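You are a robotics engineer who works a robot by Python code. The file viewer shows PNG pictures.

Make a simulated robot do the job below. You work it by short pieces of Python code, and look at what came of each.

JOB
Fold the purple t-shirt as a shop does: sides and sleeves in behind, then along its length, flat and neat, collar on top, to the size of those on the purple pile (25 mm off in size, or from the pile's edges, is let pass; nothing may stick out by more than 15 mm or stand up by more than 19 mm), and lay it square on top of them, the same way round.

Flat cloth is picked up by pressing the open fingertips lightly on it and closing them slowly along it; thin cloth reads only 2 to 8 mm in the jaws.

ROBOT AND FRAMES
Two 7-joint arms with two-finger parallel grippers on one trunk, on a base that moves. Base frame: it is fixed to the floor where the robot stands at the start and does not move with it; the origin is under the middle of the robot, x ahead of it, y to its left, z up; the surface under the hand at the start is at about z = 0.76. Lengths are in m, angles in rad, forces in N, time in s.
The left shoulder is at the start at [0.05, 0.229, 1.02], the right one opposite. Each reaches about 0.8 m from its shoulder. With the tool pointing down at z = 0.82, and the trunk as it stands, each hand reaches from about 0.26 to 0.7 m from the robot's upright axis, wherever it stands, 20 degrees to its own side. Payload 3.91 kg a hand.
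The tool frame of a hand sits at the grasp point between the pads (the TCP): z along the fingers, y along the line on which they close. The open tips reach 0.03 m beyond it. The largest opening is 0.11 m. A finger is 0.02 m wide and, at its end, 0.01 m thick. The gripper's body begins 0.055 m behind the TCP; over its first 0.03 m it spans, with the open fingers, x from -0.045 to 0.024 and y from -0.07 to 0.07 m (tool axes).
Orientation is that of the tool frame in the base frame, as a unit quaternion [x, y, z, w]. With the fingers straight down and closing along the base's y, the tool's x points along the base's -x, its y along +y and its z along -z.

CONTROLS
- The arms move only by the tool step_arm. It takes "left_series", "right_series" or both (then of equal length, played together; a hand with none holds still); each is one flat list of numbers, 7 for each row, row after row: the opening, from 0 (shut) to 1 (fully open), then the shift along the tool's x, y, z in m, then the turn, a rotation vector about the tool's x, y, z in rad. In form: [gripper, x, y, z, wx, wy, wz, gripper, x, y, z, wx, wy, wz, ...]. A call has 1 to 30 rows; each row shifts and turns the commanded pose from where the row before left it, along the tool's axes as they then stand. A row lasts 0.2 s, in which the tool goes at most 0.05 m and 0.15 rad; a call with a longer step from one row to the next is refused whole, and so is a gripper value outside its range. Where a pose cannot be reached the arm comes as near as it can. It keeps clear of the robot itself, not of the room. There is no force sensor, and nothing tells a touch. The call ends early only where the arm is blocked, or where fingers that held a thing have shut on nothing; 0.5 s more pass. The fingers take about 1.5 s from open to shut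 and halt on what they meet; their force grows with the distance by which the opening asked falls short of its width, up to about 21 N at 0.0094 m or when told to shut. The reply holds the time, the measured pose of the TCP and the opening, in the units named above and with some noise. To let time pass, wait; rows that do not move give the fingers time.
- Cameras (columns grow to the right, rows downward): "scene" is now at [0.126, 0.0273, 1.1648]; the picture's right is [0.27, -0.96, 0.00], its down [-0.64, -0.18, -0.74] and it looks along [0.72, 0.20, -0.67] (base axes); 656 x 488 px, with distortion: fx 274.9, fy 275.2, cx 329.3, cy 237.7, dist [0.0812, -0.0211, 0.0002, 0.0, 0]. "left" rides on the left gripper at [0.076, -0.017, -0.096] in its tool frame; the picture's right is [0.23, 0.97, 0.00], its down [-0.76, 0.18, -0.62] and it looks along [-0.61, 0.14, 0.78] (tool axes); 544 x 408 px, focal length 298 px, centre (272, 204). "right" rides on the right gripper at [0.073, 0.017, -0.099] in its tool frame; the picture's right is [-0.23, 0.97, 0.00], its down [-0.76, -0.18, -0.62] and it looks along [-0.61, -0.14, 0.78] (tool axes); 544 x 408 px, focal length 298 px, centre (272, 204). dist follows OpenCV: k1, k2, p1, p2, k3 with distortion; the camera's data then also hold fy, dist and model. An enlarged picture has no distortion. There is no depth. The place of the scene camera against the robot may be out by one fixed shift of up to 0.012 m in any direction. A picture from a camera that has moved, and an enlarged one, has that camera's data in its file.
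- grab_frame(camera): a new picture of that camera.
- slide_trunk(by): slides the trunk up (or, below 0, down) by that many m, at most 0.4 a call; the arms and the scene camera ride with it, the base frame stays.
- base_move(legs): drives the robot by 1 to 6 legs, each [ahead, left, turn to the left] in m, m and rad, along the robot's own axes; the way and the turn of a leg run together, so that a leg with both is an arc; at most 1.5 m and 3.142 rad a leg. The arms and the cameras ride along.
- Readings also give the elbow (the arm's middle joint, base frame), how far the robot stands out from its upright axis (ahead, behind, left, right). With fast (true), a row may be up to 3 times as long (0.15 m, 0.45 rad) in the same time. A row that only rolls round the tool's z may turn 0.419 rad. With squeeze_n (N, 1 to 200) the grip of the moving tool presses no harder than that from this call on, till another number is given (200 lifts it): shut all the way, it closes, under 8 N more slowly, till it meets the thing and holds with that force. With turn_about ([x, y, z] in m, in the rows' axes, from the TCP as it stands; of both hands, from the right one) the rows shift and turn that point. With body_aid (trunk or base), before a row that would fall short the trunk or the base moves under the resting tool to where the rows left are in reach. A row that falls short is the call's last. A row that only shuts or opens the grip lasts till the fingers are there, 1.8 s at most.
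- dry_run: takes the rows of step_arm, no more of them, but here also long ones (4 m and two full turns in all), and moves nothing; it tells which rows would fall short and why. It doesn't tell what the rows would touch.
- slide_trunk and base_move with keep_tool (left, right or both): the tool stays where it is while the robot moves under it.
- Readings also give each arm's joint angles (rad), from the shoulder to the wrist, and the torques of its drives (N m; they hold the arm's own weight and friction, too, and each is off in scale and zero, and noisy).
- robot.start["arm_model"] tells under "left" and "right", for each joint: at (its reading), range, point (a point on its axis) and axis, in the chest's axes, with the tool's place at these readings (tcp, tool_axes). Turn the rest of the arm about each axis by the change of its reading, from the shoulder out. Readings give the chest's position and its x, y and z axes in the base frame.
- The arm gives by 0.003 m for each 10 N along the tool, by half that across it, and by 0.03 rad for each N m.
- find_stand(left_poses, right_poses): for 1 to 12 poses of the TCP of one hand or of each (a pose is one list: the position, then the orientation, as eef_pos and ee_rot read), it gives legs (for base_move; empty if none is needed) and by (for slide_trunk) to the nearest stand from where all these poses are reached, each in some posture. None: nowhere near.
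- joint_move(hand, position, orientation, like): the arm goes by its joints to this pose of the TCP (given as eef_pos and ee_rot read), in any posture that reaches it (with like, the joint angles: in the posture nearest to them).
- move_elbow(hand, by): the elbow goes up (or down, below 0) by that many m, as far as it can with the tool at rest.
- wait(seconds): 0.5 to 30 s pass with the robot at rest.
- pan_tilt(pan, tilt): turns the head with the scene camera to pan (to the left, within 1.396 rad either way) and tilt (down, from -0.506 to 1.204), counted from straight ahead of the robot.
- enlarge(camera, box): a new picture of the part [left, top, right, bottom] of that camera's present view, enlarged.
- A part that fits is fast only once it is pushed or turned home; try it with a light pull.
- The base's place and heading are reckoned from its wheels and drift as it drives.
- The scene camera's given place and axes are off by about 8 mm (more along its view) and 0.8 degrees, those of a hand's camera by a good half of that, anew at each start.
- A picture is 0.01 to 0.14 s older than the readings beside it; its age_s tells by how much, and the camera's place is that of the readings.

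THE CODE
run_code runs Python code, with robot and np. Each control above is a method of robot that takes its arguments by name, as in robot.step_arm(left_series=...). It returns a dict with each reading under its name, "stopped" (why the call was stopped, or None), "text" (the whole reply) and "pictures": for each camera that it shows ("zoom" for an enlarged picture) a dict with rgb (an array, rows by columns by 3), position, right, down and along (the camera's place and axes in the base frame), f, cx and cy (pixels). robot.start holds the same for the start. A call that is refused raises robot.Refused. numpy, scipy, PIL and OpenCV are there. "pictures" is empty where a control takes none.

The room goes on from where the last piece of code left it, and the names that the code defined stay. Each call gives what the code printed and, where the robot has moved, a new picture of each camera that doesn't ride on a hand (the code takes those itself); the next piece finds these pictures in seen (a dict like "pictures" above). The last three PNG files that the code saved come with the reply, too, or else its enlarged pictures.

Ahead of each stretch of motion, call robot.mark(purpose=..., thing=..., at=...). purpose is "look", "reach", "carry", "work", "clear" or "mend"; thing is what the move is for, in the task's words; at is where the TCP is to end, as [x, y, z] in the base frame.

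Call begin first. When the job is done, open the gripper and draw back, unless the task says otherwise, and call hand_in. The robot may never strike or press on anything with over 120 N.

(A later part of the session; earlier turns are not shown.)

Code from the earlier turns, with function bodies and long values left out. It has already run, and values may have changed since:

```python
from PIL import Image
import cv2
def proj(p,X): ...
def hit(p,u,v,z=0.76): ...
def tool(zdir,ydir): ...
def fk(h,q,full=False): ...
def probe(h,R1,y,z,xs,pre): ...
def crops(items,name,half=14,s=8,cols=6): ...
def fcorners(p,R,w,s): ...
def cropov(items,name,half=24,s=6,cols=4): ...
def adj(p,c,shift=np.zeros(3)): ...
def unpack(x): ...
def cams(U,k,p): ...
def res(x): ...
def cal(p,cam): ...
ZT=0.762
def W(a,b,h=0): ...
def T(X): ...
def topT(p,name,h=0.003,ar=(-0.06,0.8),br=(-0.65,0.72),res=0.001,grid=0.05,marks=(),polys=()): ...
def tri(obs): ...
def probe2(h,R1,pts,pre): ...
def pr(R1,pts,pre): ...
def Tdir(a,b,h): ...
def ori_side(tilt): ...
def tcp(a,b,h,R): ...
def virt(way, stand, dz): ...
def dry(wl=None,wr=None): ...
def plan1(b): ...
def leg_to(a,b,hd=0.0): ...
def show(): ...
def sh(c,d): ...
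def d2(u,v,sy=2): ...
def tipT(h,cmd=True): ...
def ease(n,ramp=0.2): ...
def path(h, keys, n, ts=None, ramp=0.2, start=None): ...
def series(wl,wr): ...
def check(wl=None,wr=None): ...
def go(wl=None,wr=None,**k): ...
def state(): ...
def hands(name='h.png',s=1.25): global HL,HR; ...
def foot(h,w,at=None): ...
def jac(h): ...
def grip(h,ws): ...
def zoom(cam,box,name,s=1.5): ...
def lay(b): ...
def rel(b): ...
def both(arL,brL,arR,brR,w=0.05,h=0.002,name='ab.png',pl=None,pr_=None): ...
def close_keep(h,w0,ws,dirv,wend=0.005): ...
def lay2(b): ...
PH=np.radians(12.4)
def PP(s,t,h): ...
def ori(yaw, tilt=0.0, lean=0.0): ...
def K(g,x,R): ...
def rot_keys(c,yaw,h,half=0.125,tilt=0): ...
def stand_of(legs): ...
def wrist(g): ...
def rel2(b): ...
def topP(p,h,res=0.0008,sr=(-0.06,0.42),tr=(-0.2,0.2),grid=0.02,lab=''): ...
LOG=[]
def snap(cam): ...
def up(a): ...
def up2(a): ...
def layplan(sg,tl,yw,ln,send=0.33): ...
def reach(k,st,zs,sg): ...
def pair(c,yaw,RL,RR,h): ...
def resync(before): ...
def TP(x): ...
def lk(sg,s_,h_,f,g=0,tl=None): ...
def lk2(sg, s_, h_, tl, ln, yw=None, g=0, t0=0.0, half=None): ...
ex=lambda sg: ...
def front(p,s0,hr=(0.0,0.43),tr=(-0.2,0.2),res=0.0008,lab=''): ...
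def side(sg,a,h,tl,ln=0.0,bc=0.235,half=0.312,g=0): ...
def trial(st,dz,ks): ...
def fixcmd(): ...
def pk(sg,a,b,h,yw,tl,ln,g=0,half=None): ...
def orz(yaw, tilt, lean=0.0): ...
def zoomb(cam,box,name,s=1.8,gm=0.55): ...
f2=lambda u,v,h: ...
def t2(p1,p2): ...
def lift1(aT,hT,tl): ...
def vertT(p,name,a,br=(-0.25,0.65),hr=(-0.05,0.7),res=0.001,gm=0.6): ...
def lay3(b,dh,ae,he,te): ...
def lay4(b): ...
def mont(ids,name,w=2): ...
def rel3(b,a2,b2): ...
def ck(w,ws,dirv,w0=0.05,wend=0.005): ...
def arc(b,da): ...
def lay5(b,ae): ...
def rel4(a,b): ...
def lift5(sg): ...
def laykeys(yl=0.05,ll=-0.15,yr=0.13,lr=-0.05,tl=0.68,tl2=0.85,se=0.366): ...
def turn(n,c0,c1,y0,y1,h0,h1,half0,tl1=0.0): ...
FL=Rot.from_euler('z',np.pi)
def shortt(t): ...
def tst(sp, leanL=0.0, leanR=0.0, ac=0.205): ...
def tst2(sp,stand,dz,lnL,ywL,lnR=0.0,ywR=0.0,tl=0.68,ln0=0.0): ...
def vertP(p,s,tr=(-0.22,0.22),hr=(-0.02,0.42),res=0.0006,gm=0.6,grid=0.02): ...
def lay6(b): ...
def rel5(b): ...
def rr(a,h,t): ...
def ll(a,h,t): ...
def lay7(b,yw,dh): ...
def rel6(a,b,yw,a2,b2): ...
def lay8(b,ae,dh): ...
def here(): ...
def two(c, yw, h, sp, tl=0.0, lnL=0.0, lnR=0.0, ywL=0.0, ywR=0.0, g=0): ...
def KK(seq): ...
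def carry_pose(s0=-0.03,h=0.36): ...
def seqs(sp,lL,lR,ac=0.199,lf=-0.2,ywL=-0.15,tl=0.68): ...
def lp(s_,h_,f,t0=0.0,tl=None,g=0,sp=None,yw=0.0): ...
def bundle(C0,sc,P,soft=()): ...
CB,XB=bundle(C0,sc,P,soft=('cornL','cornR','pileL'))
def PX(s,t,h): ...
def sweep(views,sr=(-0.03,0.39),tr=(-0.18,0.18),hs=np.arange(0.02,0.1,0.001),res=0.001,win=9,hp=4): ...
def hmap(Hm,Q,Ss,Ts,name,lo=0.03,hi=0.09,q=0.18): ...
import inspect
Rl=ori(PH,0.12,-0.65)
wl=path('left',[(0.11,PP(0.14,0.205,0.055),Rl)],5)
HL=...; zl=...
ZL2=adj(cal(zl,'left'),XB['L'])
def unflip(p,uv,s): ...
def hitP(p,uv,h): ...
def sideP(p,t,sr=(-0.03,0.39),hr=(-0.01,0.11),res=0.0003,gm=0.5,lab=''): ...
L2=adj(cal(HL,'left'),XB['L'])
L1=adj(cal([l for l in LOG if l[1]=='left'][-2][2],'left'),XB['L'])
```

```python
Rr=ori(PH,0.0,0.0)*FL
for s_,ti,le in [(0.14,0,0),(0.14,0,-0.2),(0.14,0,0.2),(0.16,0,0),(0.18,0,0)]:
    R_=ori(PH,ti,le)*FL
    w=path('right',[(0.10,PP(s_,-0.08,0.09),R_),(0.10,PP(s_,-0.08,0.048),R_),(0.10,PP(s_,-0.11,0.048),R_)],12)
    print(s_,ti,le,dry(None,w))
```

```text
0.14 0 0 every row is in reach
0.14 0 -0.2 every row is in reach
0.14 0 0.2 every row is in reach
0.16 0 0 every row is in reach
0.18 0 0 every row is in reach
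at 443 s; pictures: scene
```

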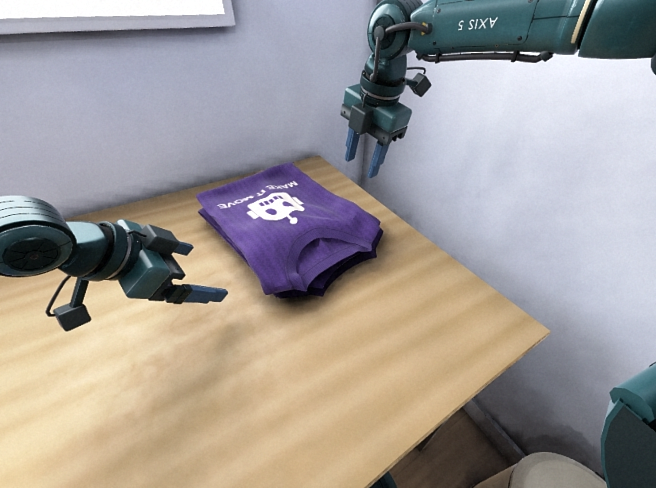

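```python
wr=path('right',[(0.10,PP(0.14,-0.086,0.095),Rr),(0.10,PP(0.14,-0.084,0.055),Rr)],10,ts=[0.55,1.0],ramp=0.3)
if check(None,wr):
    robot.mark(purpose='reach',thing='purple t-shirt',at=[float(x) for x in wr[-1][1]])
    go(None,wr); state()
    hands('h.png',1.6); Z=zoomb('scene',[180,145,410,320],'z.png',1.8,0.7)
```

```text
right_series 10 max step 0.0215 0.046
every row is in reach
left cmd [ 0.3499 -0.1313  0.055 ] meas [ 0.3517 -0.1308  0.0534] dR [-0.009  0.009 -0.002] w 0.11 q [1.567, 0.674, -1.735, 1.815, 1.45, -0.759, -0.08] tau [13.42, 1.0, 7.22, 0.4, 0.05, 0.55, -0.02]
right cmd [ 0.4119 -0.4135  0.055 ] meas [ 0.4119 -0.4122  0.0548] dR [ 0.002 -0.001 -0.011] w 0.1001 q [1.805, 0.452, -2.114, 0.993, -1.143, 1.332, 1.649] tau [16.39, -0.52, 3.95, -2.33, -0.01, -0.09, 0.04]
at 446 s; pictures: scene, h.png, z.png
```

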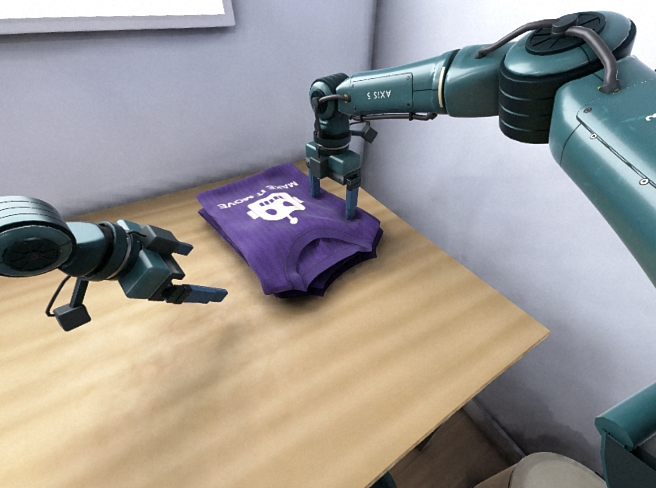

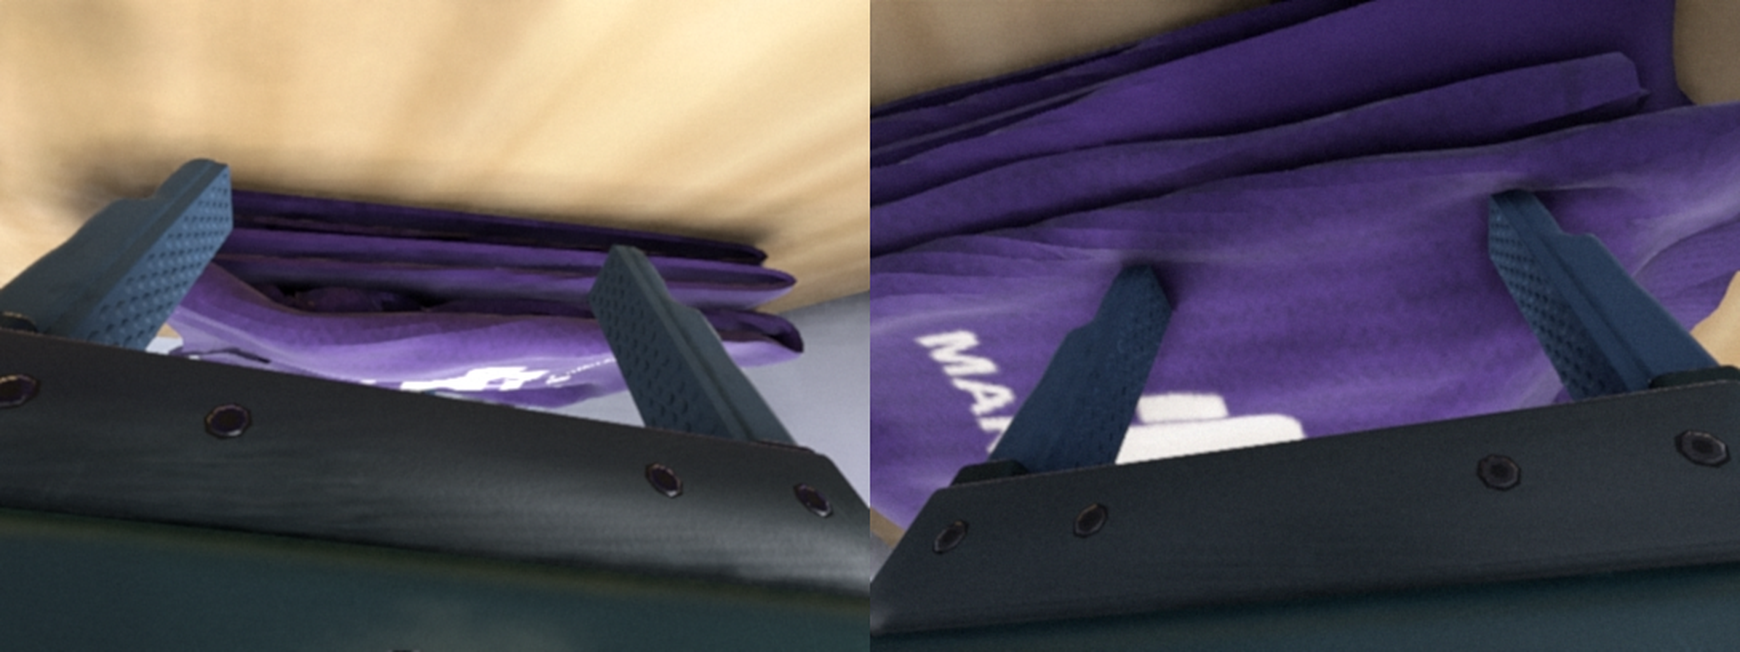

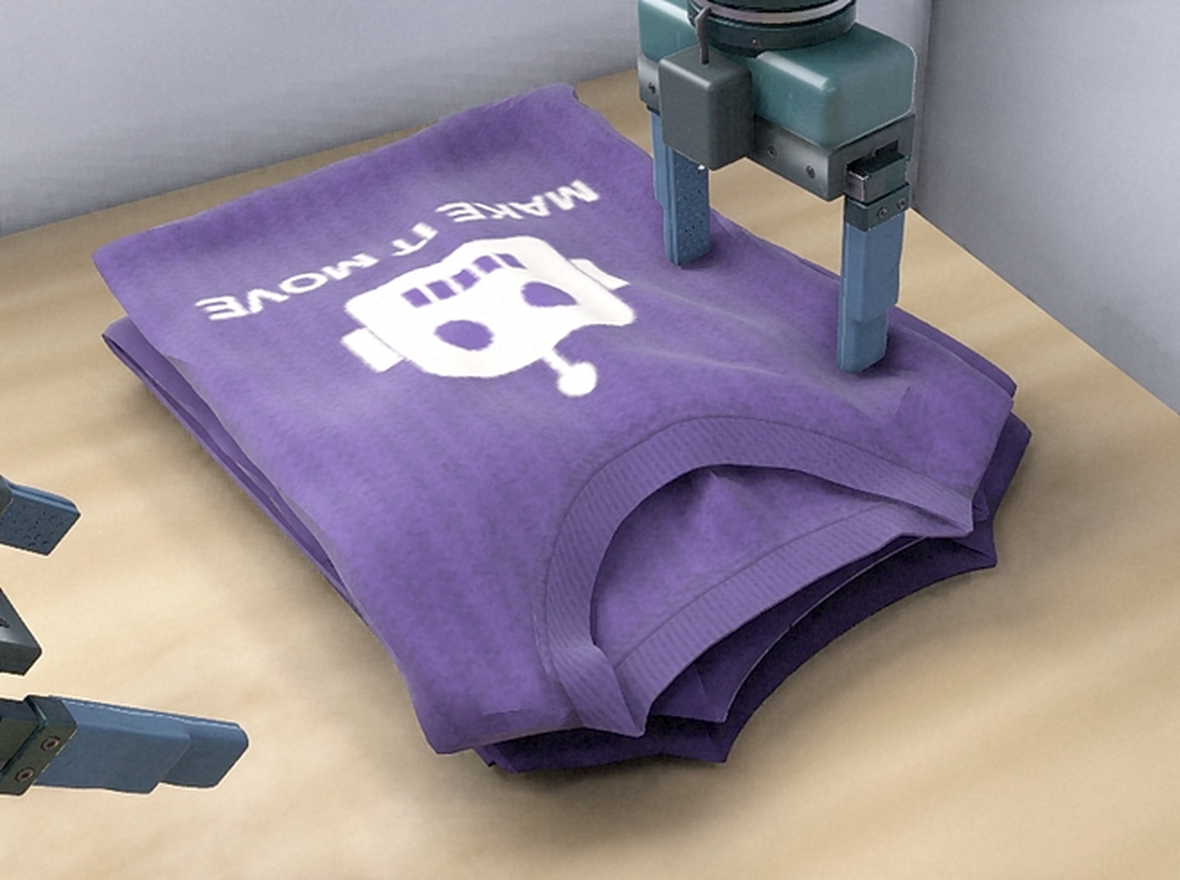

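```python
wr=path('right',[(0.10,PP(0.14,-0.084,0.049),Rr)],3)
robot.mark(purpose='work',thing='purple t-shirt',at=[float(x) for x in wr[-1][1]])
go(None,wr); state()
hands('h.png',1.6); RA=HR; LA=HL
```

```text
left cmd [ 0.3499 -0.1313  0.055 ] meas [ 0.3515 -0.1307  0.0535] dR [-0.008  0.008  0.   ] w 0.11 q [1.567, 0.674, -1.735, 1.815, 1.45, -0.759, -0.08] tau [13.23, 0.78, 7.21, 0.37, 0.03, 0.57, -0.04]
right cmd [ 0.4119 -0.4135  0.049 ] meas [ 0.4119 -0.4119  0.0504] dR [ 0.003 -0.002 -0.008] w 0.1001 q [1.796, 0.452, -2.115, 0.991, -1.147, 1.323, 1.651] tau [15.37, -1.1, 3.57, -2.06, 0.0, -0.14, 0.01]
at 447 s; pictures: scene, h.png
```

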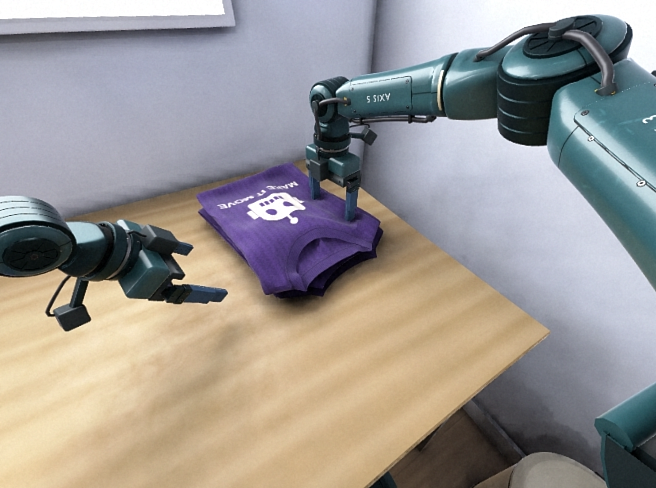

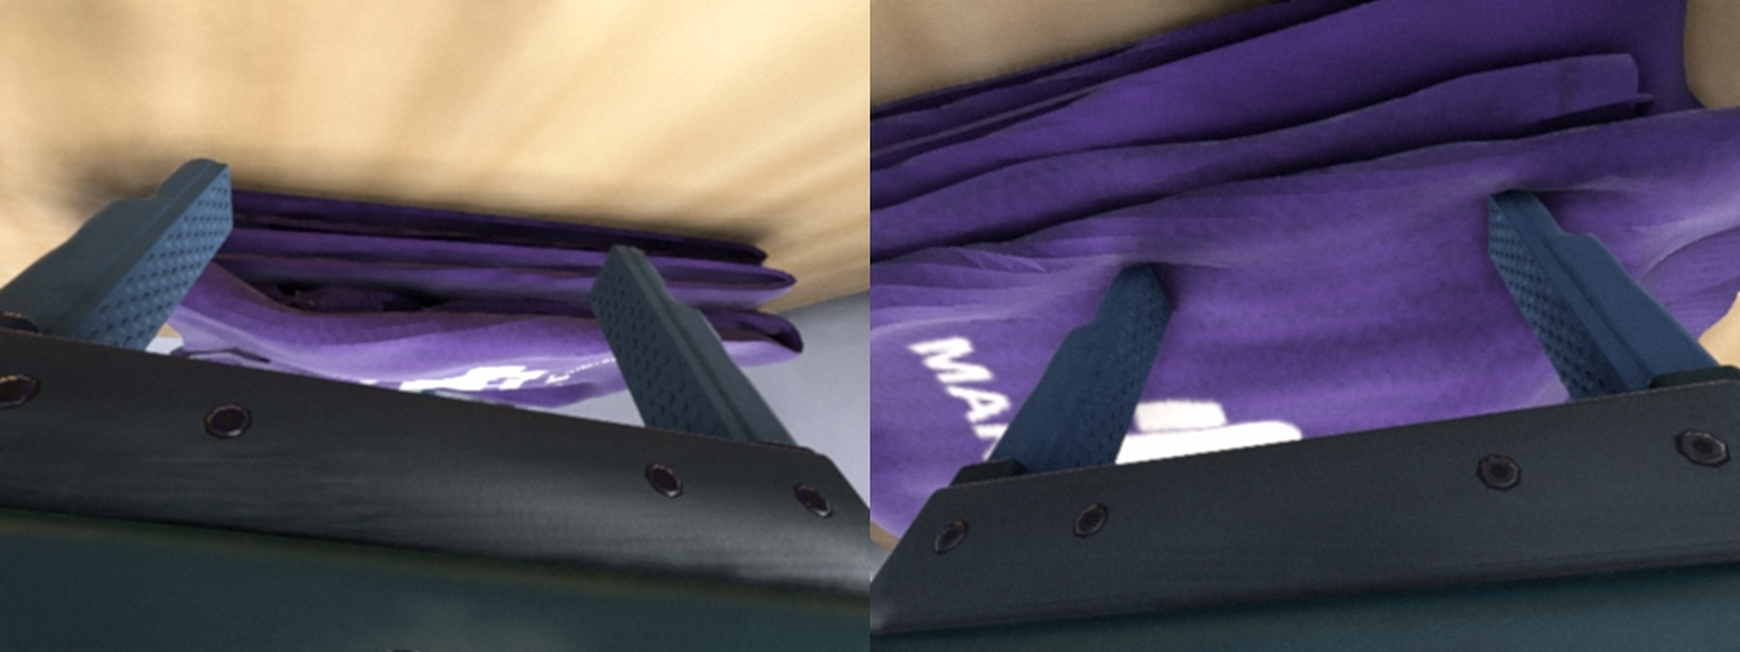

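```python
wr=path('right',[(0.10,PP(0.14,-0.102,0.0495),Rr)],6,ramp=0.3)
robot.mark(purpose='work',thing='purple t-shirt',at=[float(x) for x in wr[-1][1]])
go(None,wr); state()
hands('h.png',1.6); Z=zoomb('scene',[180,145,410,320],'z.png',1.8,0.7)
cR=lambda p:adj(cal(p,'right'),XB['R']); cL=lambda p:adj(cal(p,'left'),XB['L']); cS=lambda p:adj(cal(p,'scene'),XB['S'])
g=lambda im:(255*(im/255.)**0.6).astype(np.uint8)
Image.fromarray(np.hstack([g(topP(cR(RA),0.04,res=0.0004,sr=(0,0.3),tr=(-0.18,0),lab='before')),g(topP(cR(HR),0.04,res=0.0004,sr=(0,0.3),tr=(-0.18,0),lab='after'))])).resize((1350,1125)).save('t.png')
```

```text
left cmd [ 0.3499 -0.1313  0.055 ] meas [ 0.3515 -0.1307  0.0535] dR [-0.006  0.007 -0.   ] w 0.11 q [1.567, 0.674, -1.735, 1.815, 1.45, -0.759, -0.08] tau [13.46, 0.91, 7.23, 0.36, 0.04, 0.56, -0.04]
right cmd [ 0.4158 -0.4311  0.0495] meas [ 0.4159 -0.4272  0.0507] dR [ 0.004 -0.005 -0.011] w 0.1001 q [1.782, 0.457, -2.108, 0.939, -1.141, 1.337, 1.597] tau [15.66, 0.48, 2.98, -2.91, -0.6, 0.04, -0.01]
at 448 s; pictures: scene, h.png, z.png, t.png
```

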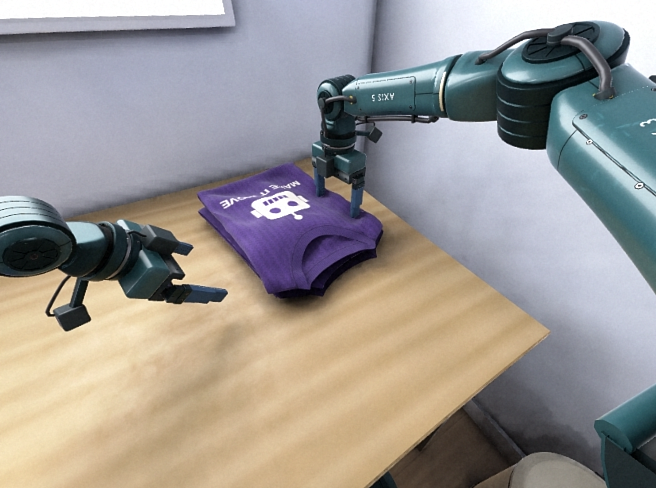

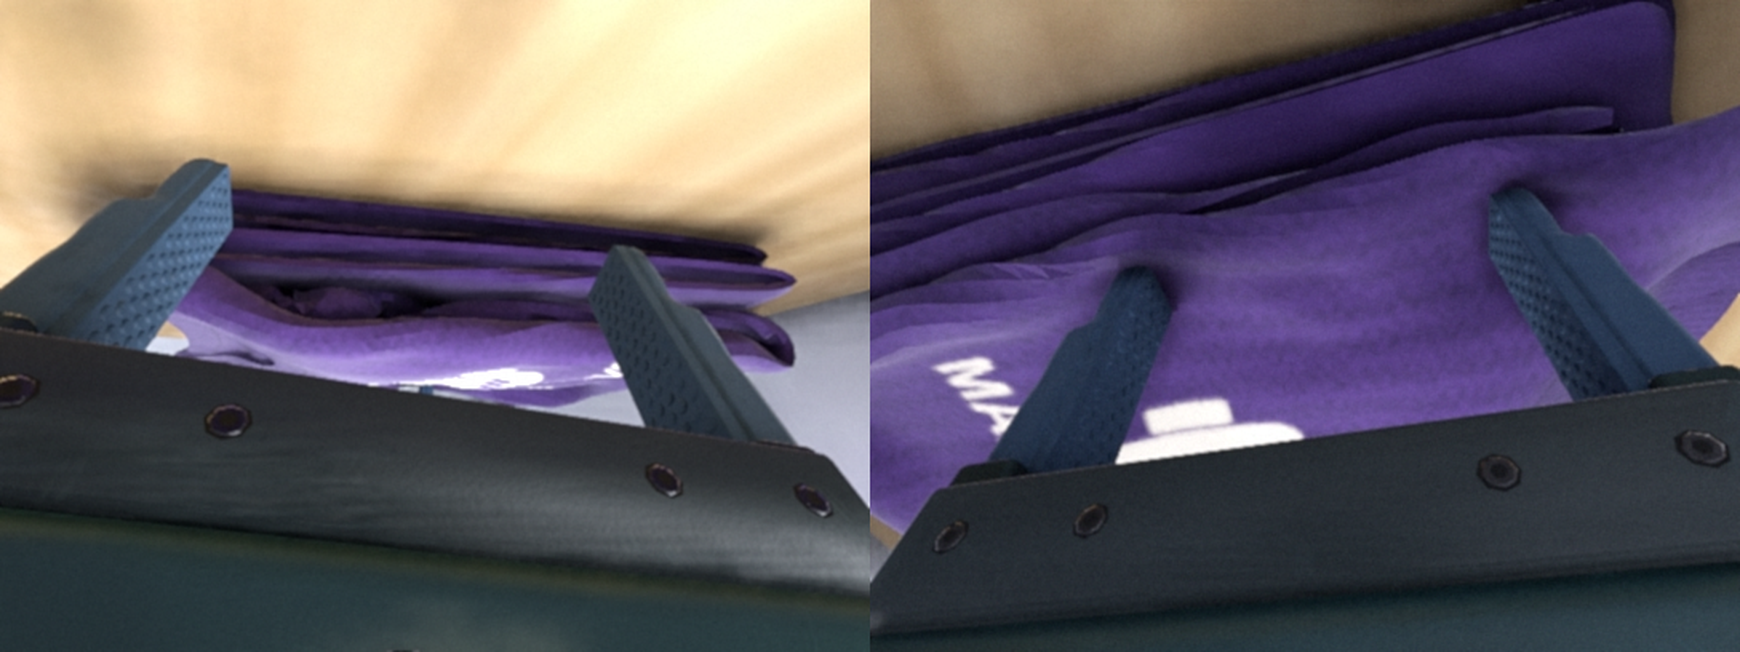

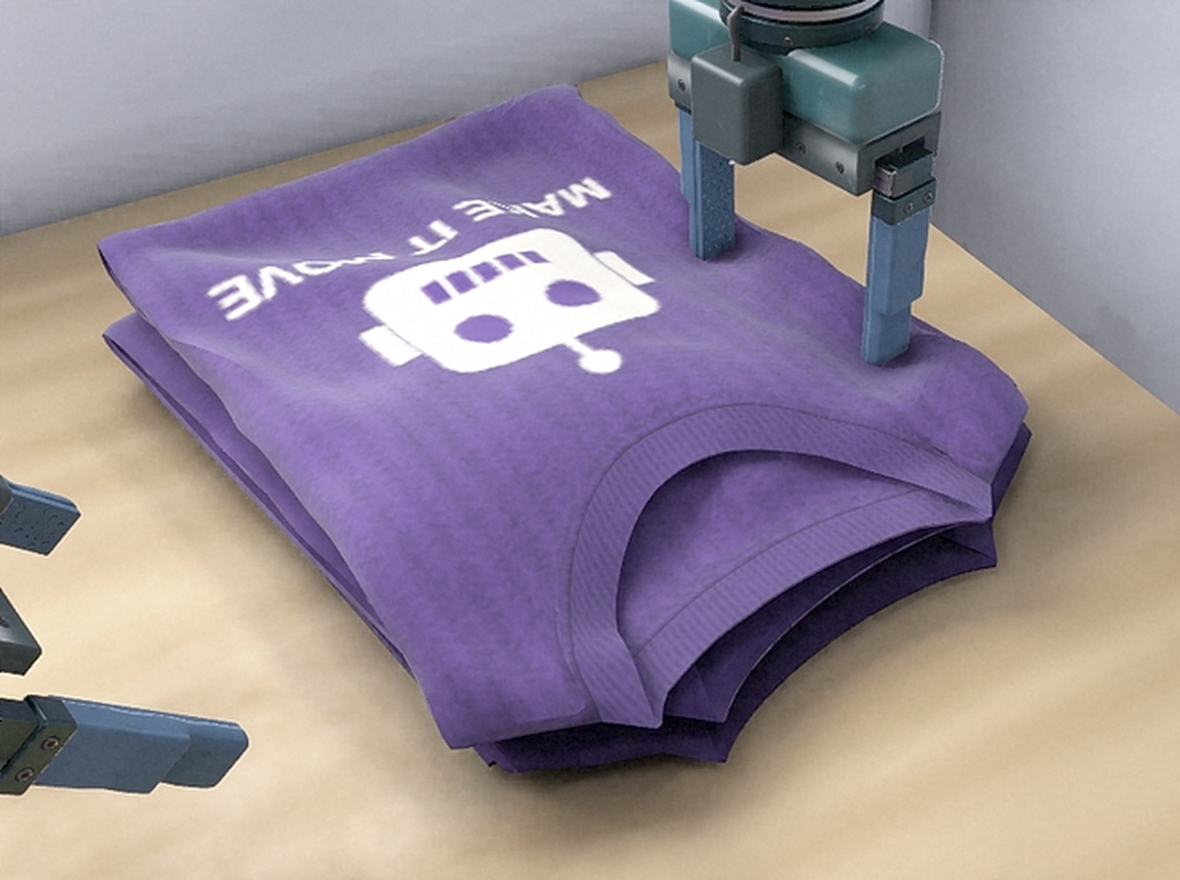

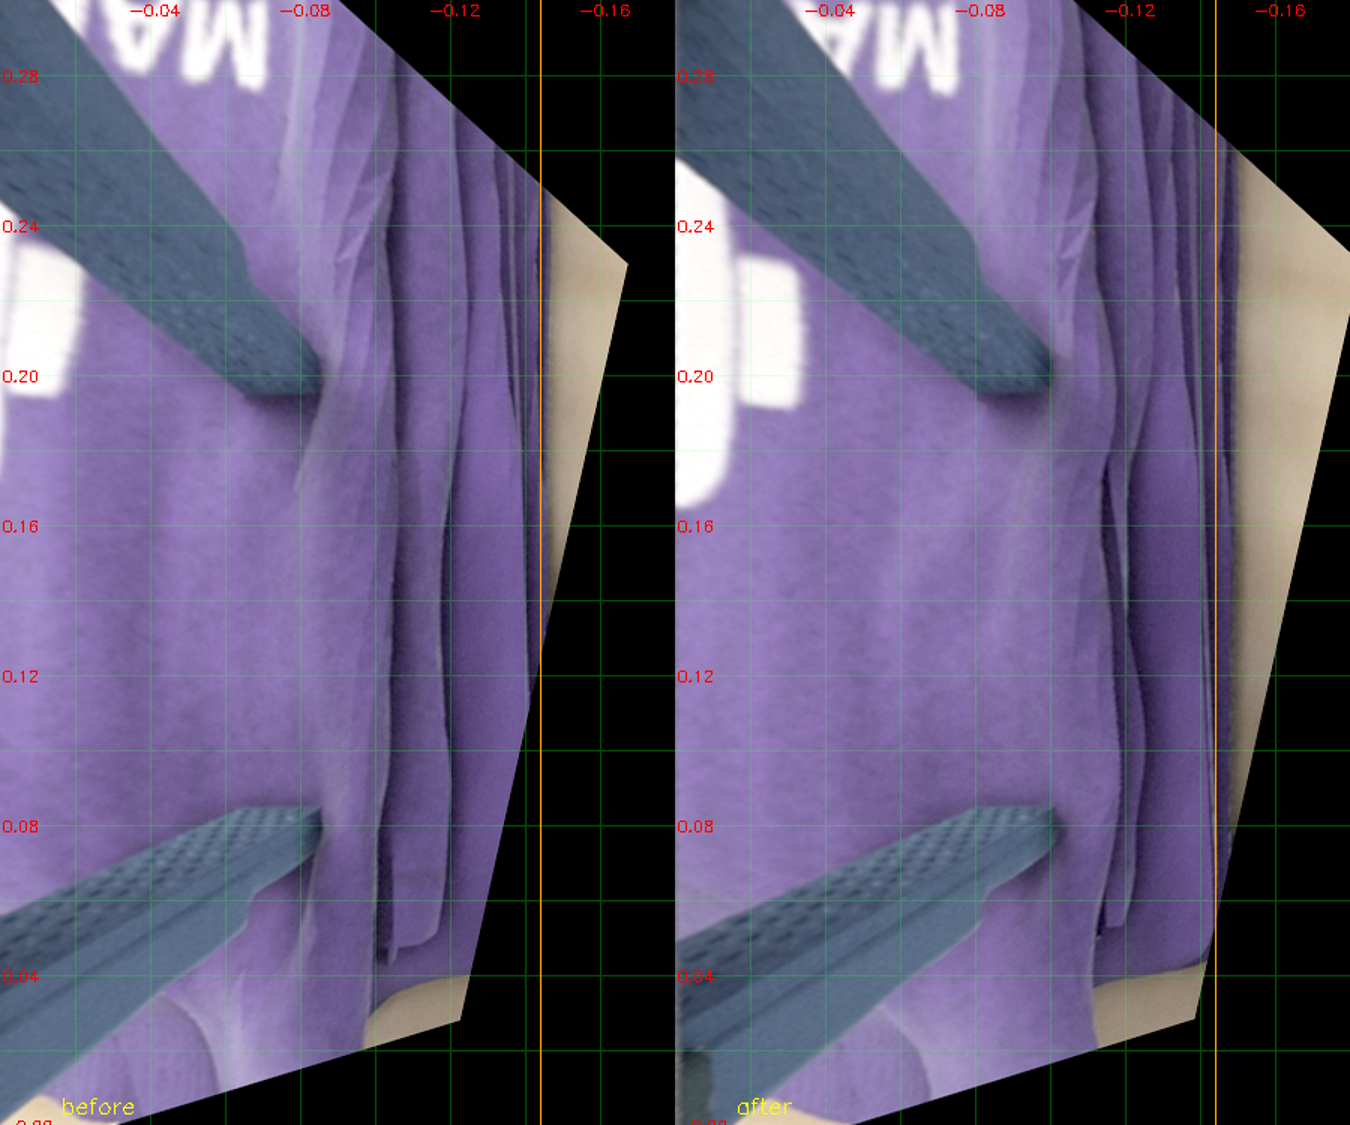

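```python
ZB=Z
Image.fromarray(np.hstack([g(topP(cS(ZB),h,res=0.0006,lab=f'h={h}')) for h in (0.055,0.065)])).save('t.png')
Image.fromarray(np.vstack([sideP(cL(LA),0.13,lab='before t=.13'),sideP(cL(HL),0.13,lab='after t=.13')])).save('side.png')
zl=robot.enlarge(camera='left',box=[150,130,370,295])['pictures']['zoom']
im=(255*(zl['rgb']/255.)**0.5).astype(np.uint8)[::-1,::-1]; Image.fromarray(im).resize((int(im.shape[1]*2.4),int(im.shape[0]*2.4)),Image.LANCZOS).save('zl.png')
print(TP(T(cS(ZB)['position'])))
```

```text
[-0.23363208  0.26123827  0.41236579]
at 448 s; pictures: t.png, side.png, zl.png
```

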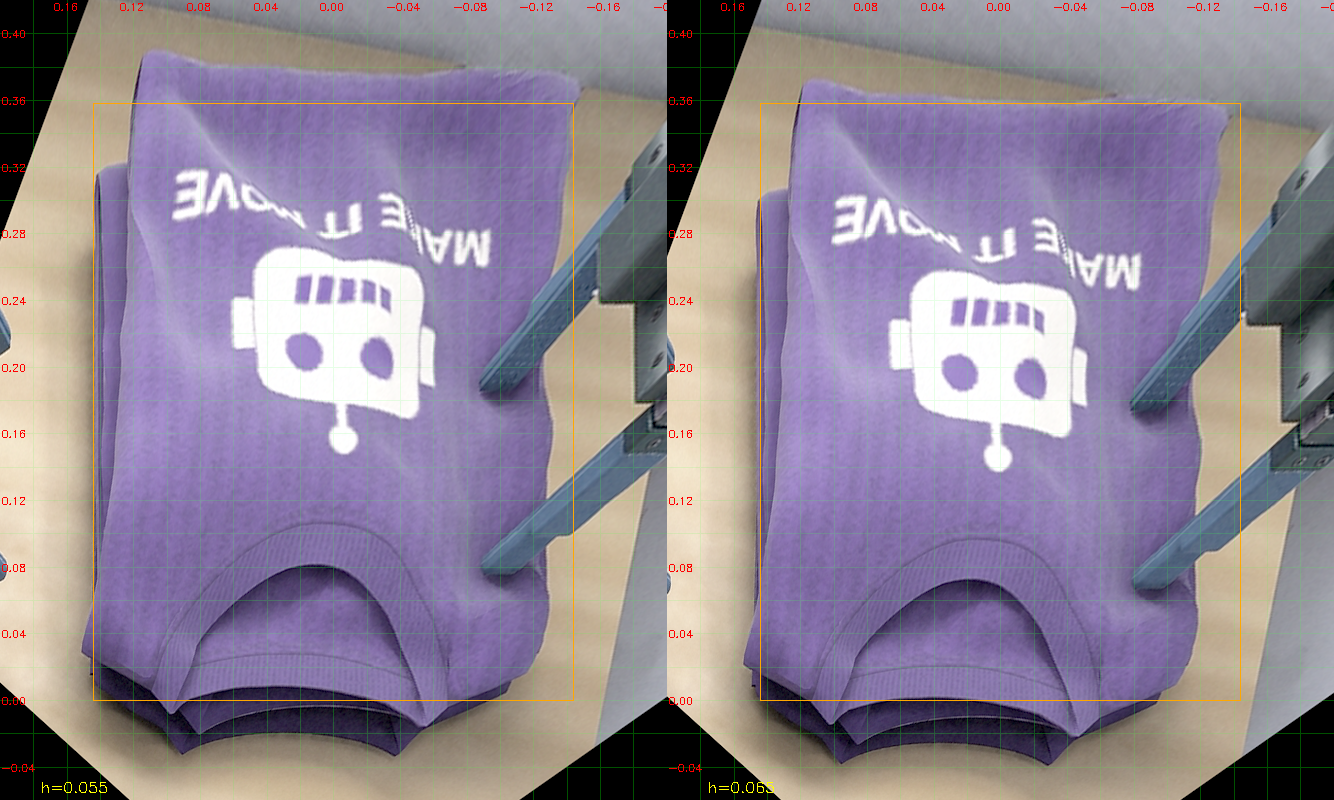

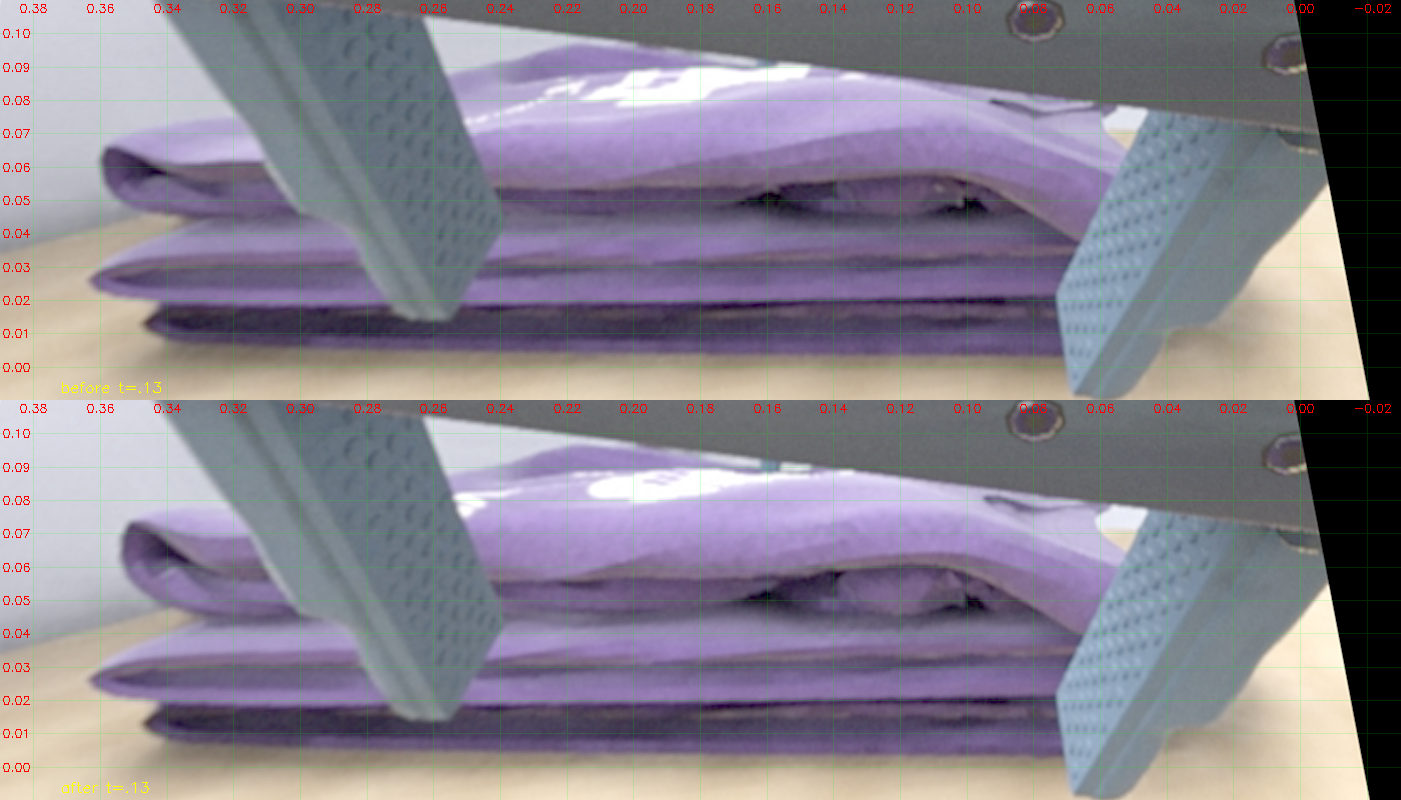

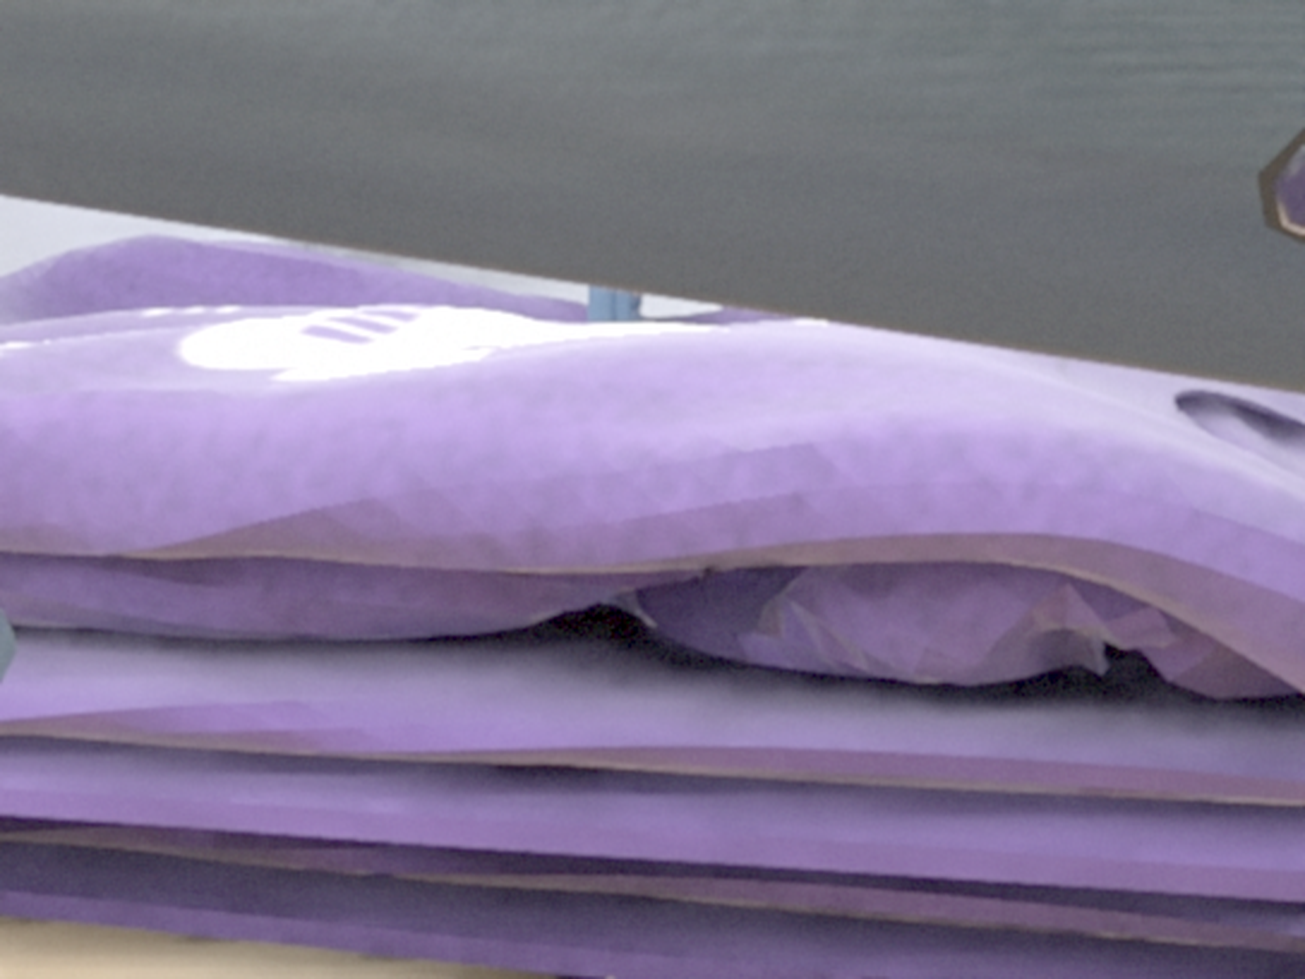

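```python
print([(i,round(l[0],1),l[1]) for i,l in list(enumerate(LOG))[-60:]])
```

```text
[(131, 339.2, 'right'), (132, 343.1, 'left'), (133, 343.1, 'right'), (134, 348.8, 'scene'), (135, 348.8, 'left'), (136, 348.8, 'right'), (137, 356.9, 'scene'), (138, 356.9, 'left'), (139, 356.9, 'right'), (140, 360.0, 'left'), (141, 360.0, 'right'), (142, 360.0, 'scene'), (143, 365.4, 'left'), (144, 365.4, 'right'), (145, 369.9, 'scene'), (146, 369.9, 'left'), (147, 369.9, 'right'), (148, 377.9, 'scene'), (149, 377.9, 'left'), (150, 377.9, 'right'), (151, 381.6, 'scene'), (152, 381.6, 'left'), (153, 381.6, 'right'), (154, 388.5, 'left'), (155, 388.5, 'right'), (156, 388.5, 'scene'), (157, 393.5, 'left'), (158, 393.5, 'right'), (159, 393.5, 'scene'), (160, 399.7, 'scene'), (161, 401.6, 'left'), (162, 401.6, 'right'), (163, 403.5, 'left'), (164, 403.5, 'right'), (165, 413.2, 'left'), (166, 413.2, 'right'), (167, 413.2, 'scene'), (168, 420.9, 'scene'), (169, 424.8, 'scene'), (170, 424.8, 'left'), (171, 424.8, 'right'), (172, 431.7, 'scene'), (173, 431.7, 'left'), (174, 431.7, 'right'), (175, 437.7, 'scene'), (176, 437.7, 'left'), (177, 437.7, 'right'), (178, 441.8, 'scene'), (179, 441.8, 'left'), (180, 441.8, 'right'), (181, 441.8, 'left'), (182, 441.8, 'right'), (183, 441.8, 'scene'), (184, 443.4, 'left'), (185, 445.9, 'left'), (186, 445.9, 'right'), (187, 446.9, 'left'), (188, 446.9, 'right'), (189, 448.3, 'left'), (190, 448.3, 'right')]
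at 448 s; pictures: none, as the robot has not moved
```

```python
def mont(ids,name,cols=3,sz=(656,488)):
    ims=[]
    for i in ids:
        im=cv2.resize(g(LOG[i][2]['rgb']),sz,interpolation=cv2.INTER_CUBIC); cv2.putText(im,f'{i} {LOG[i][0]:.0f} {LOG[i][1]}',(5,18),0,0.6,(255,0,0),2); ims.append(im)
    while len(ims)%cols: ims.append(np.zeros_like(ims[0]))
    Image.fromarray(np.vstack([np.hstack(ims[k:k+cols]) for k in range(0,len(ims),cols)])).save(name)
mont([156,159,160,167,168,169],'m1.png'); mont([170,171,172,173,174,175],'m2.png'); mont([176,177,165,166,157,158],'m3.png')
```

```text
at 448 s; pictures: m1.png, m2.png, m3.png
```

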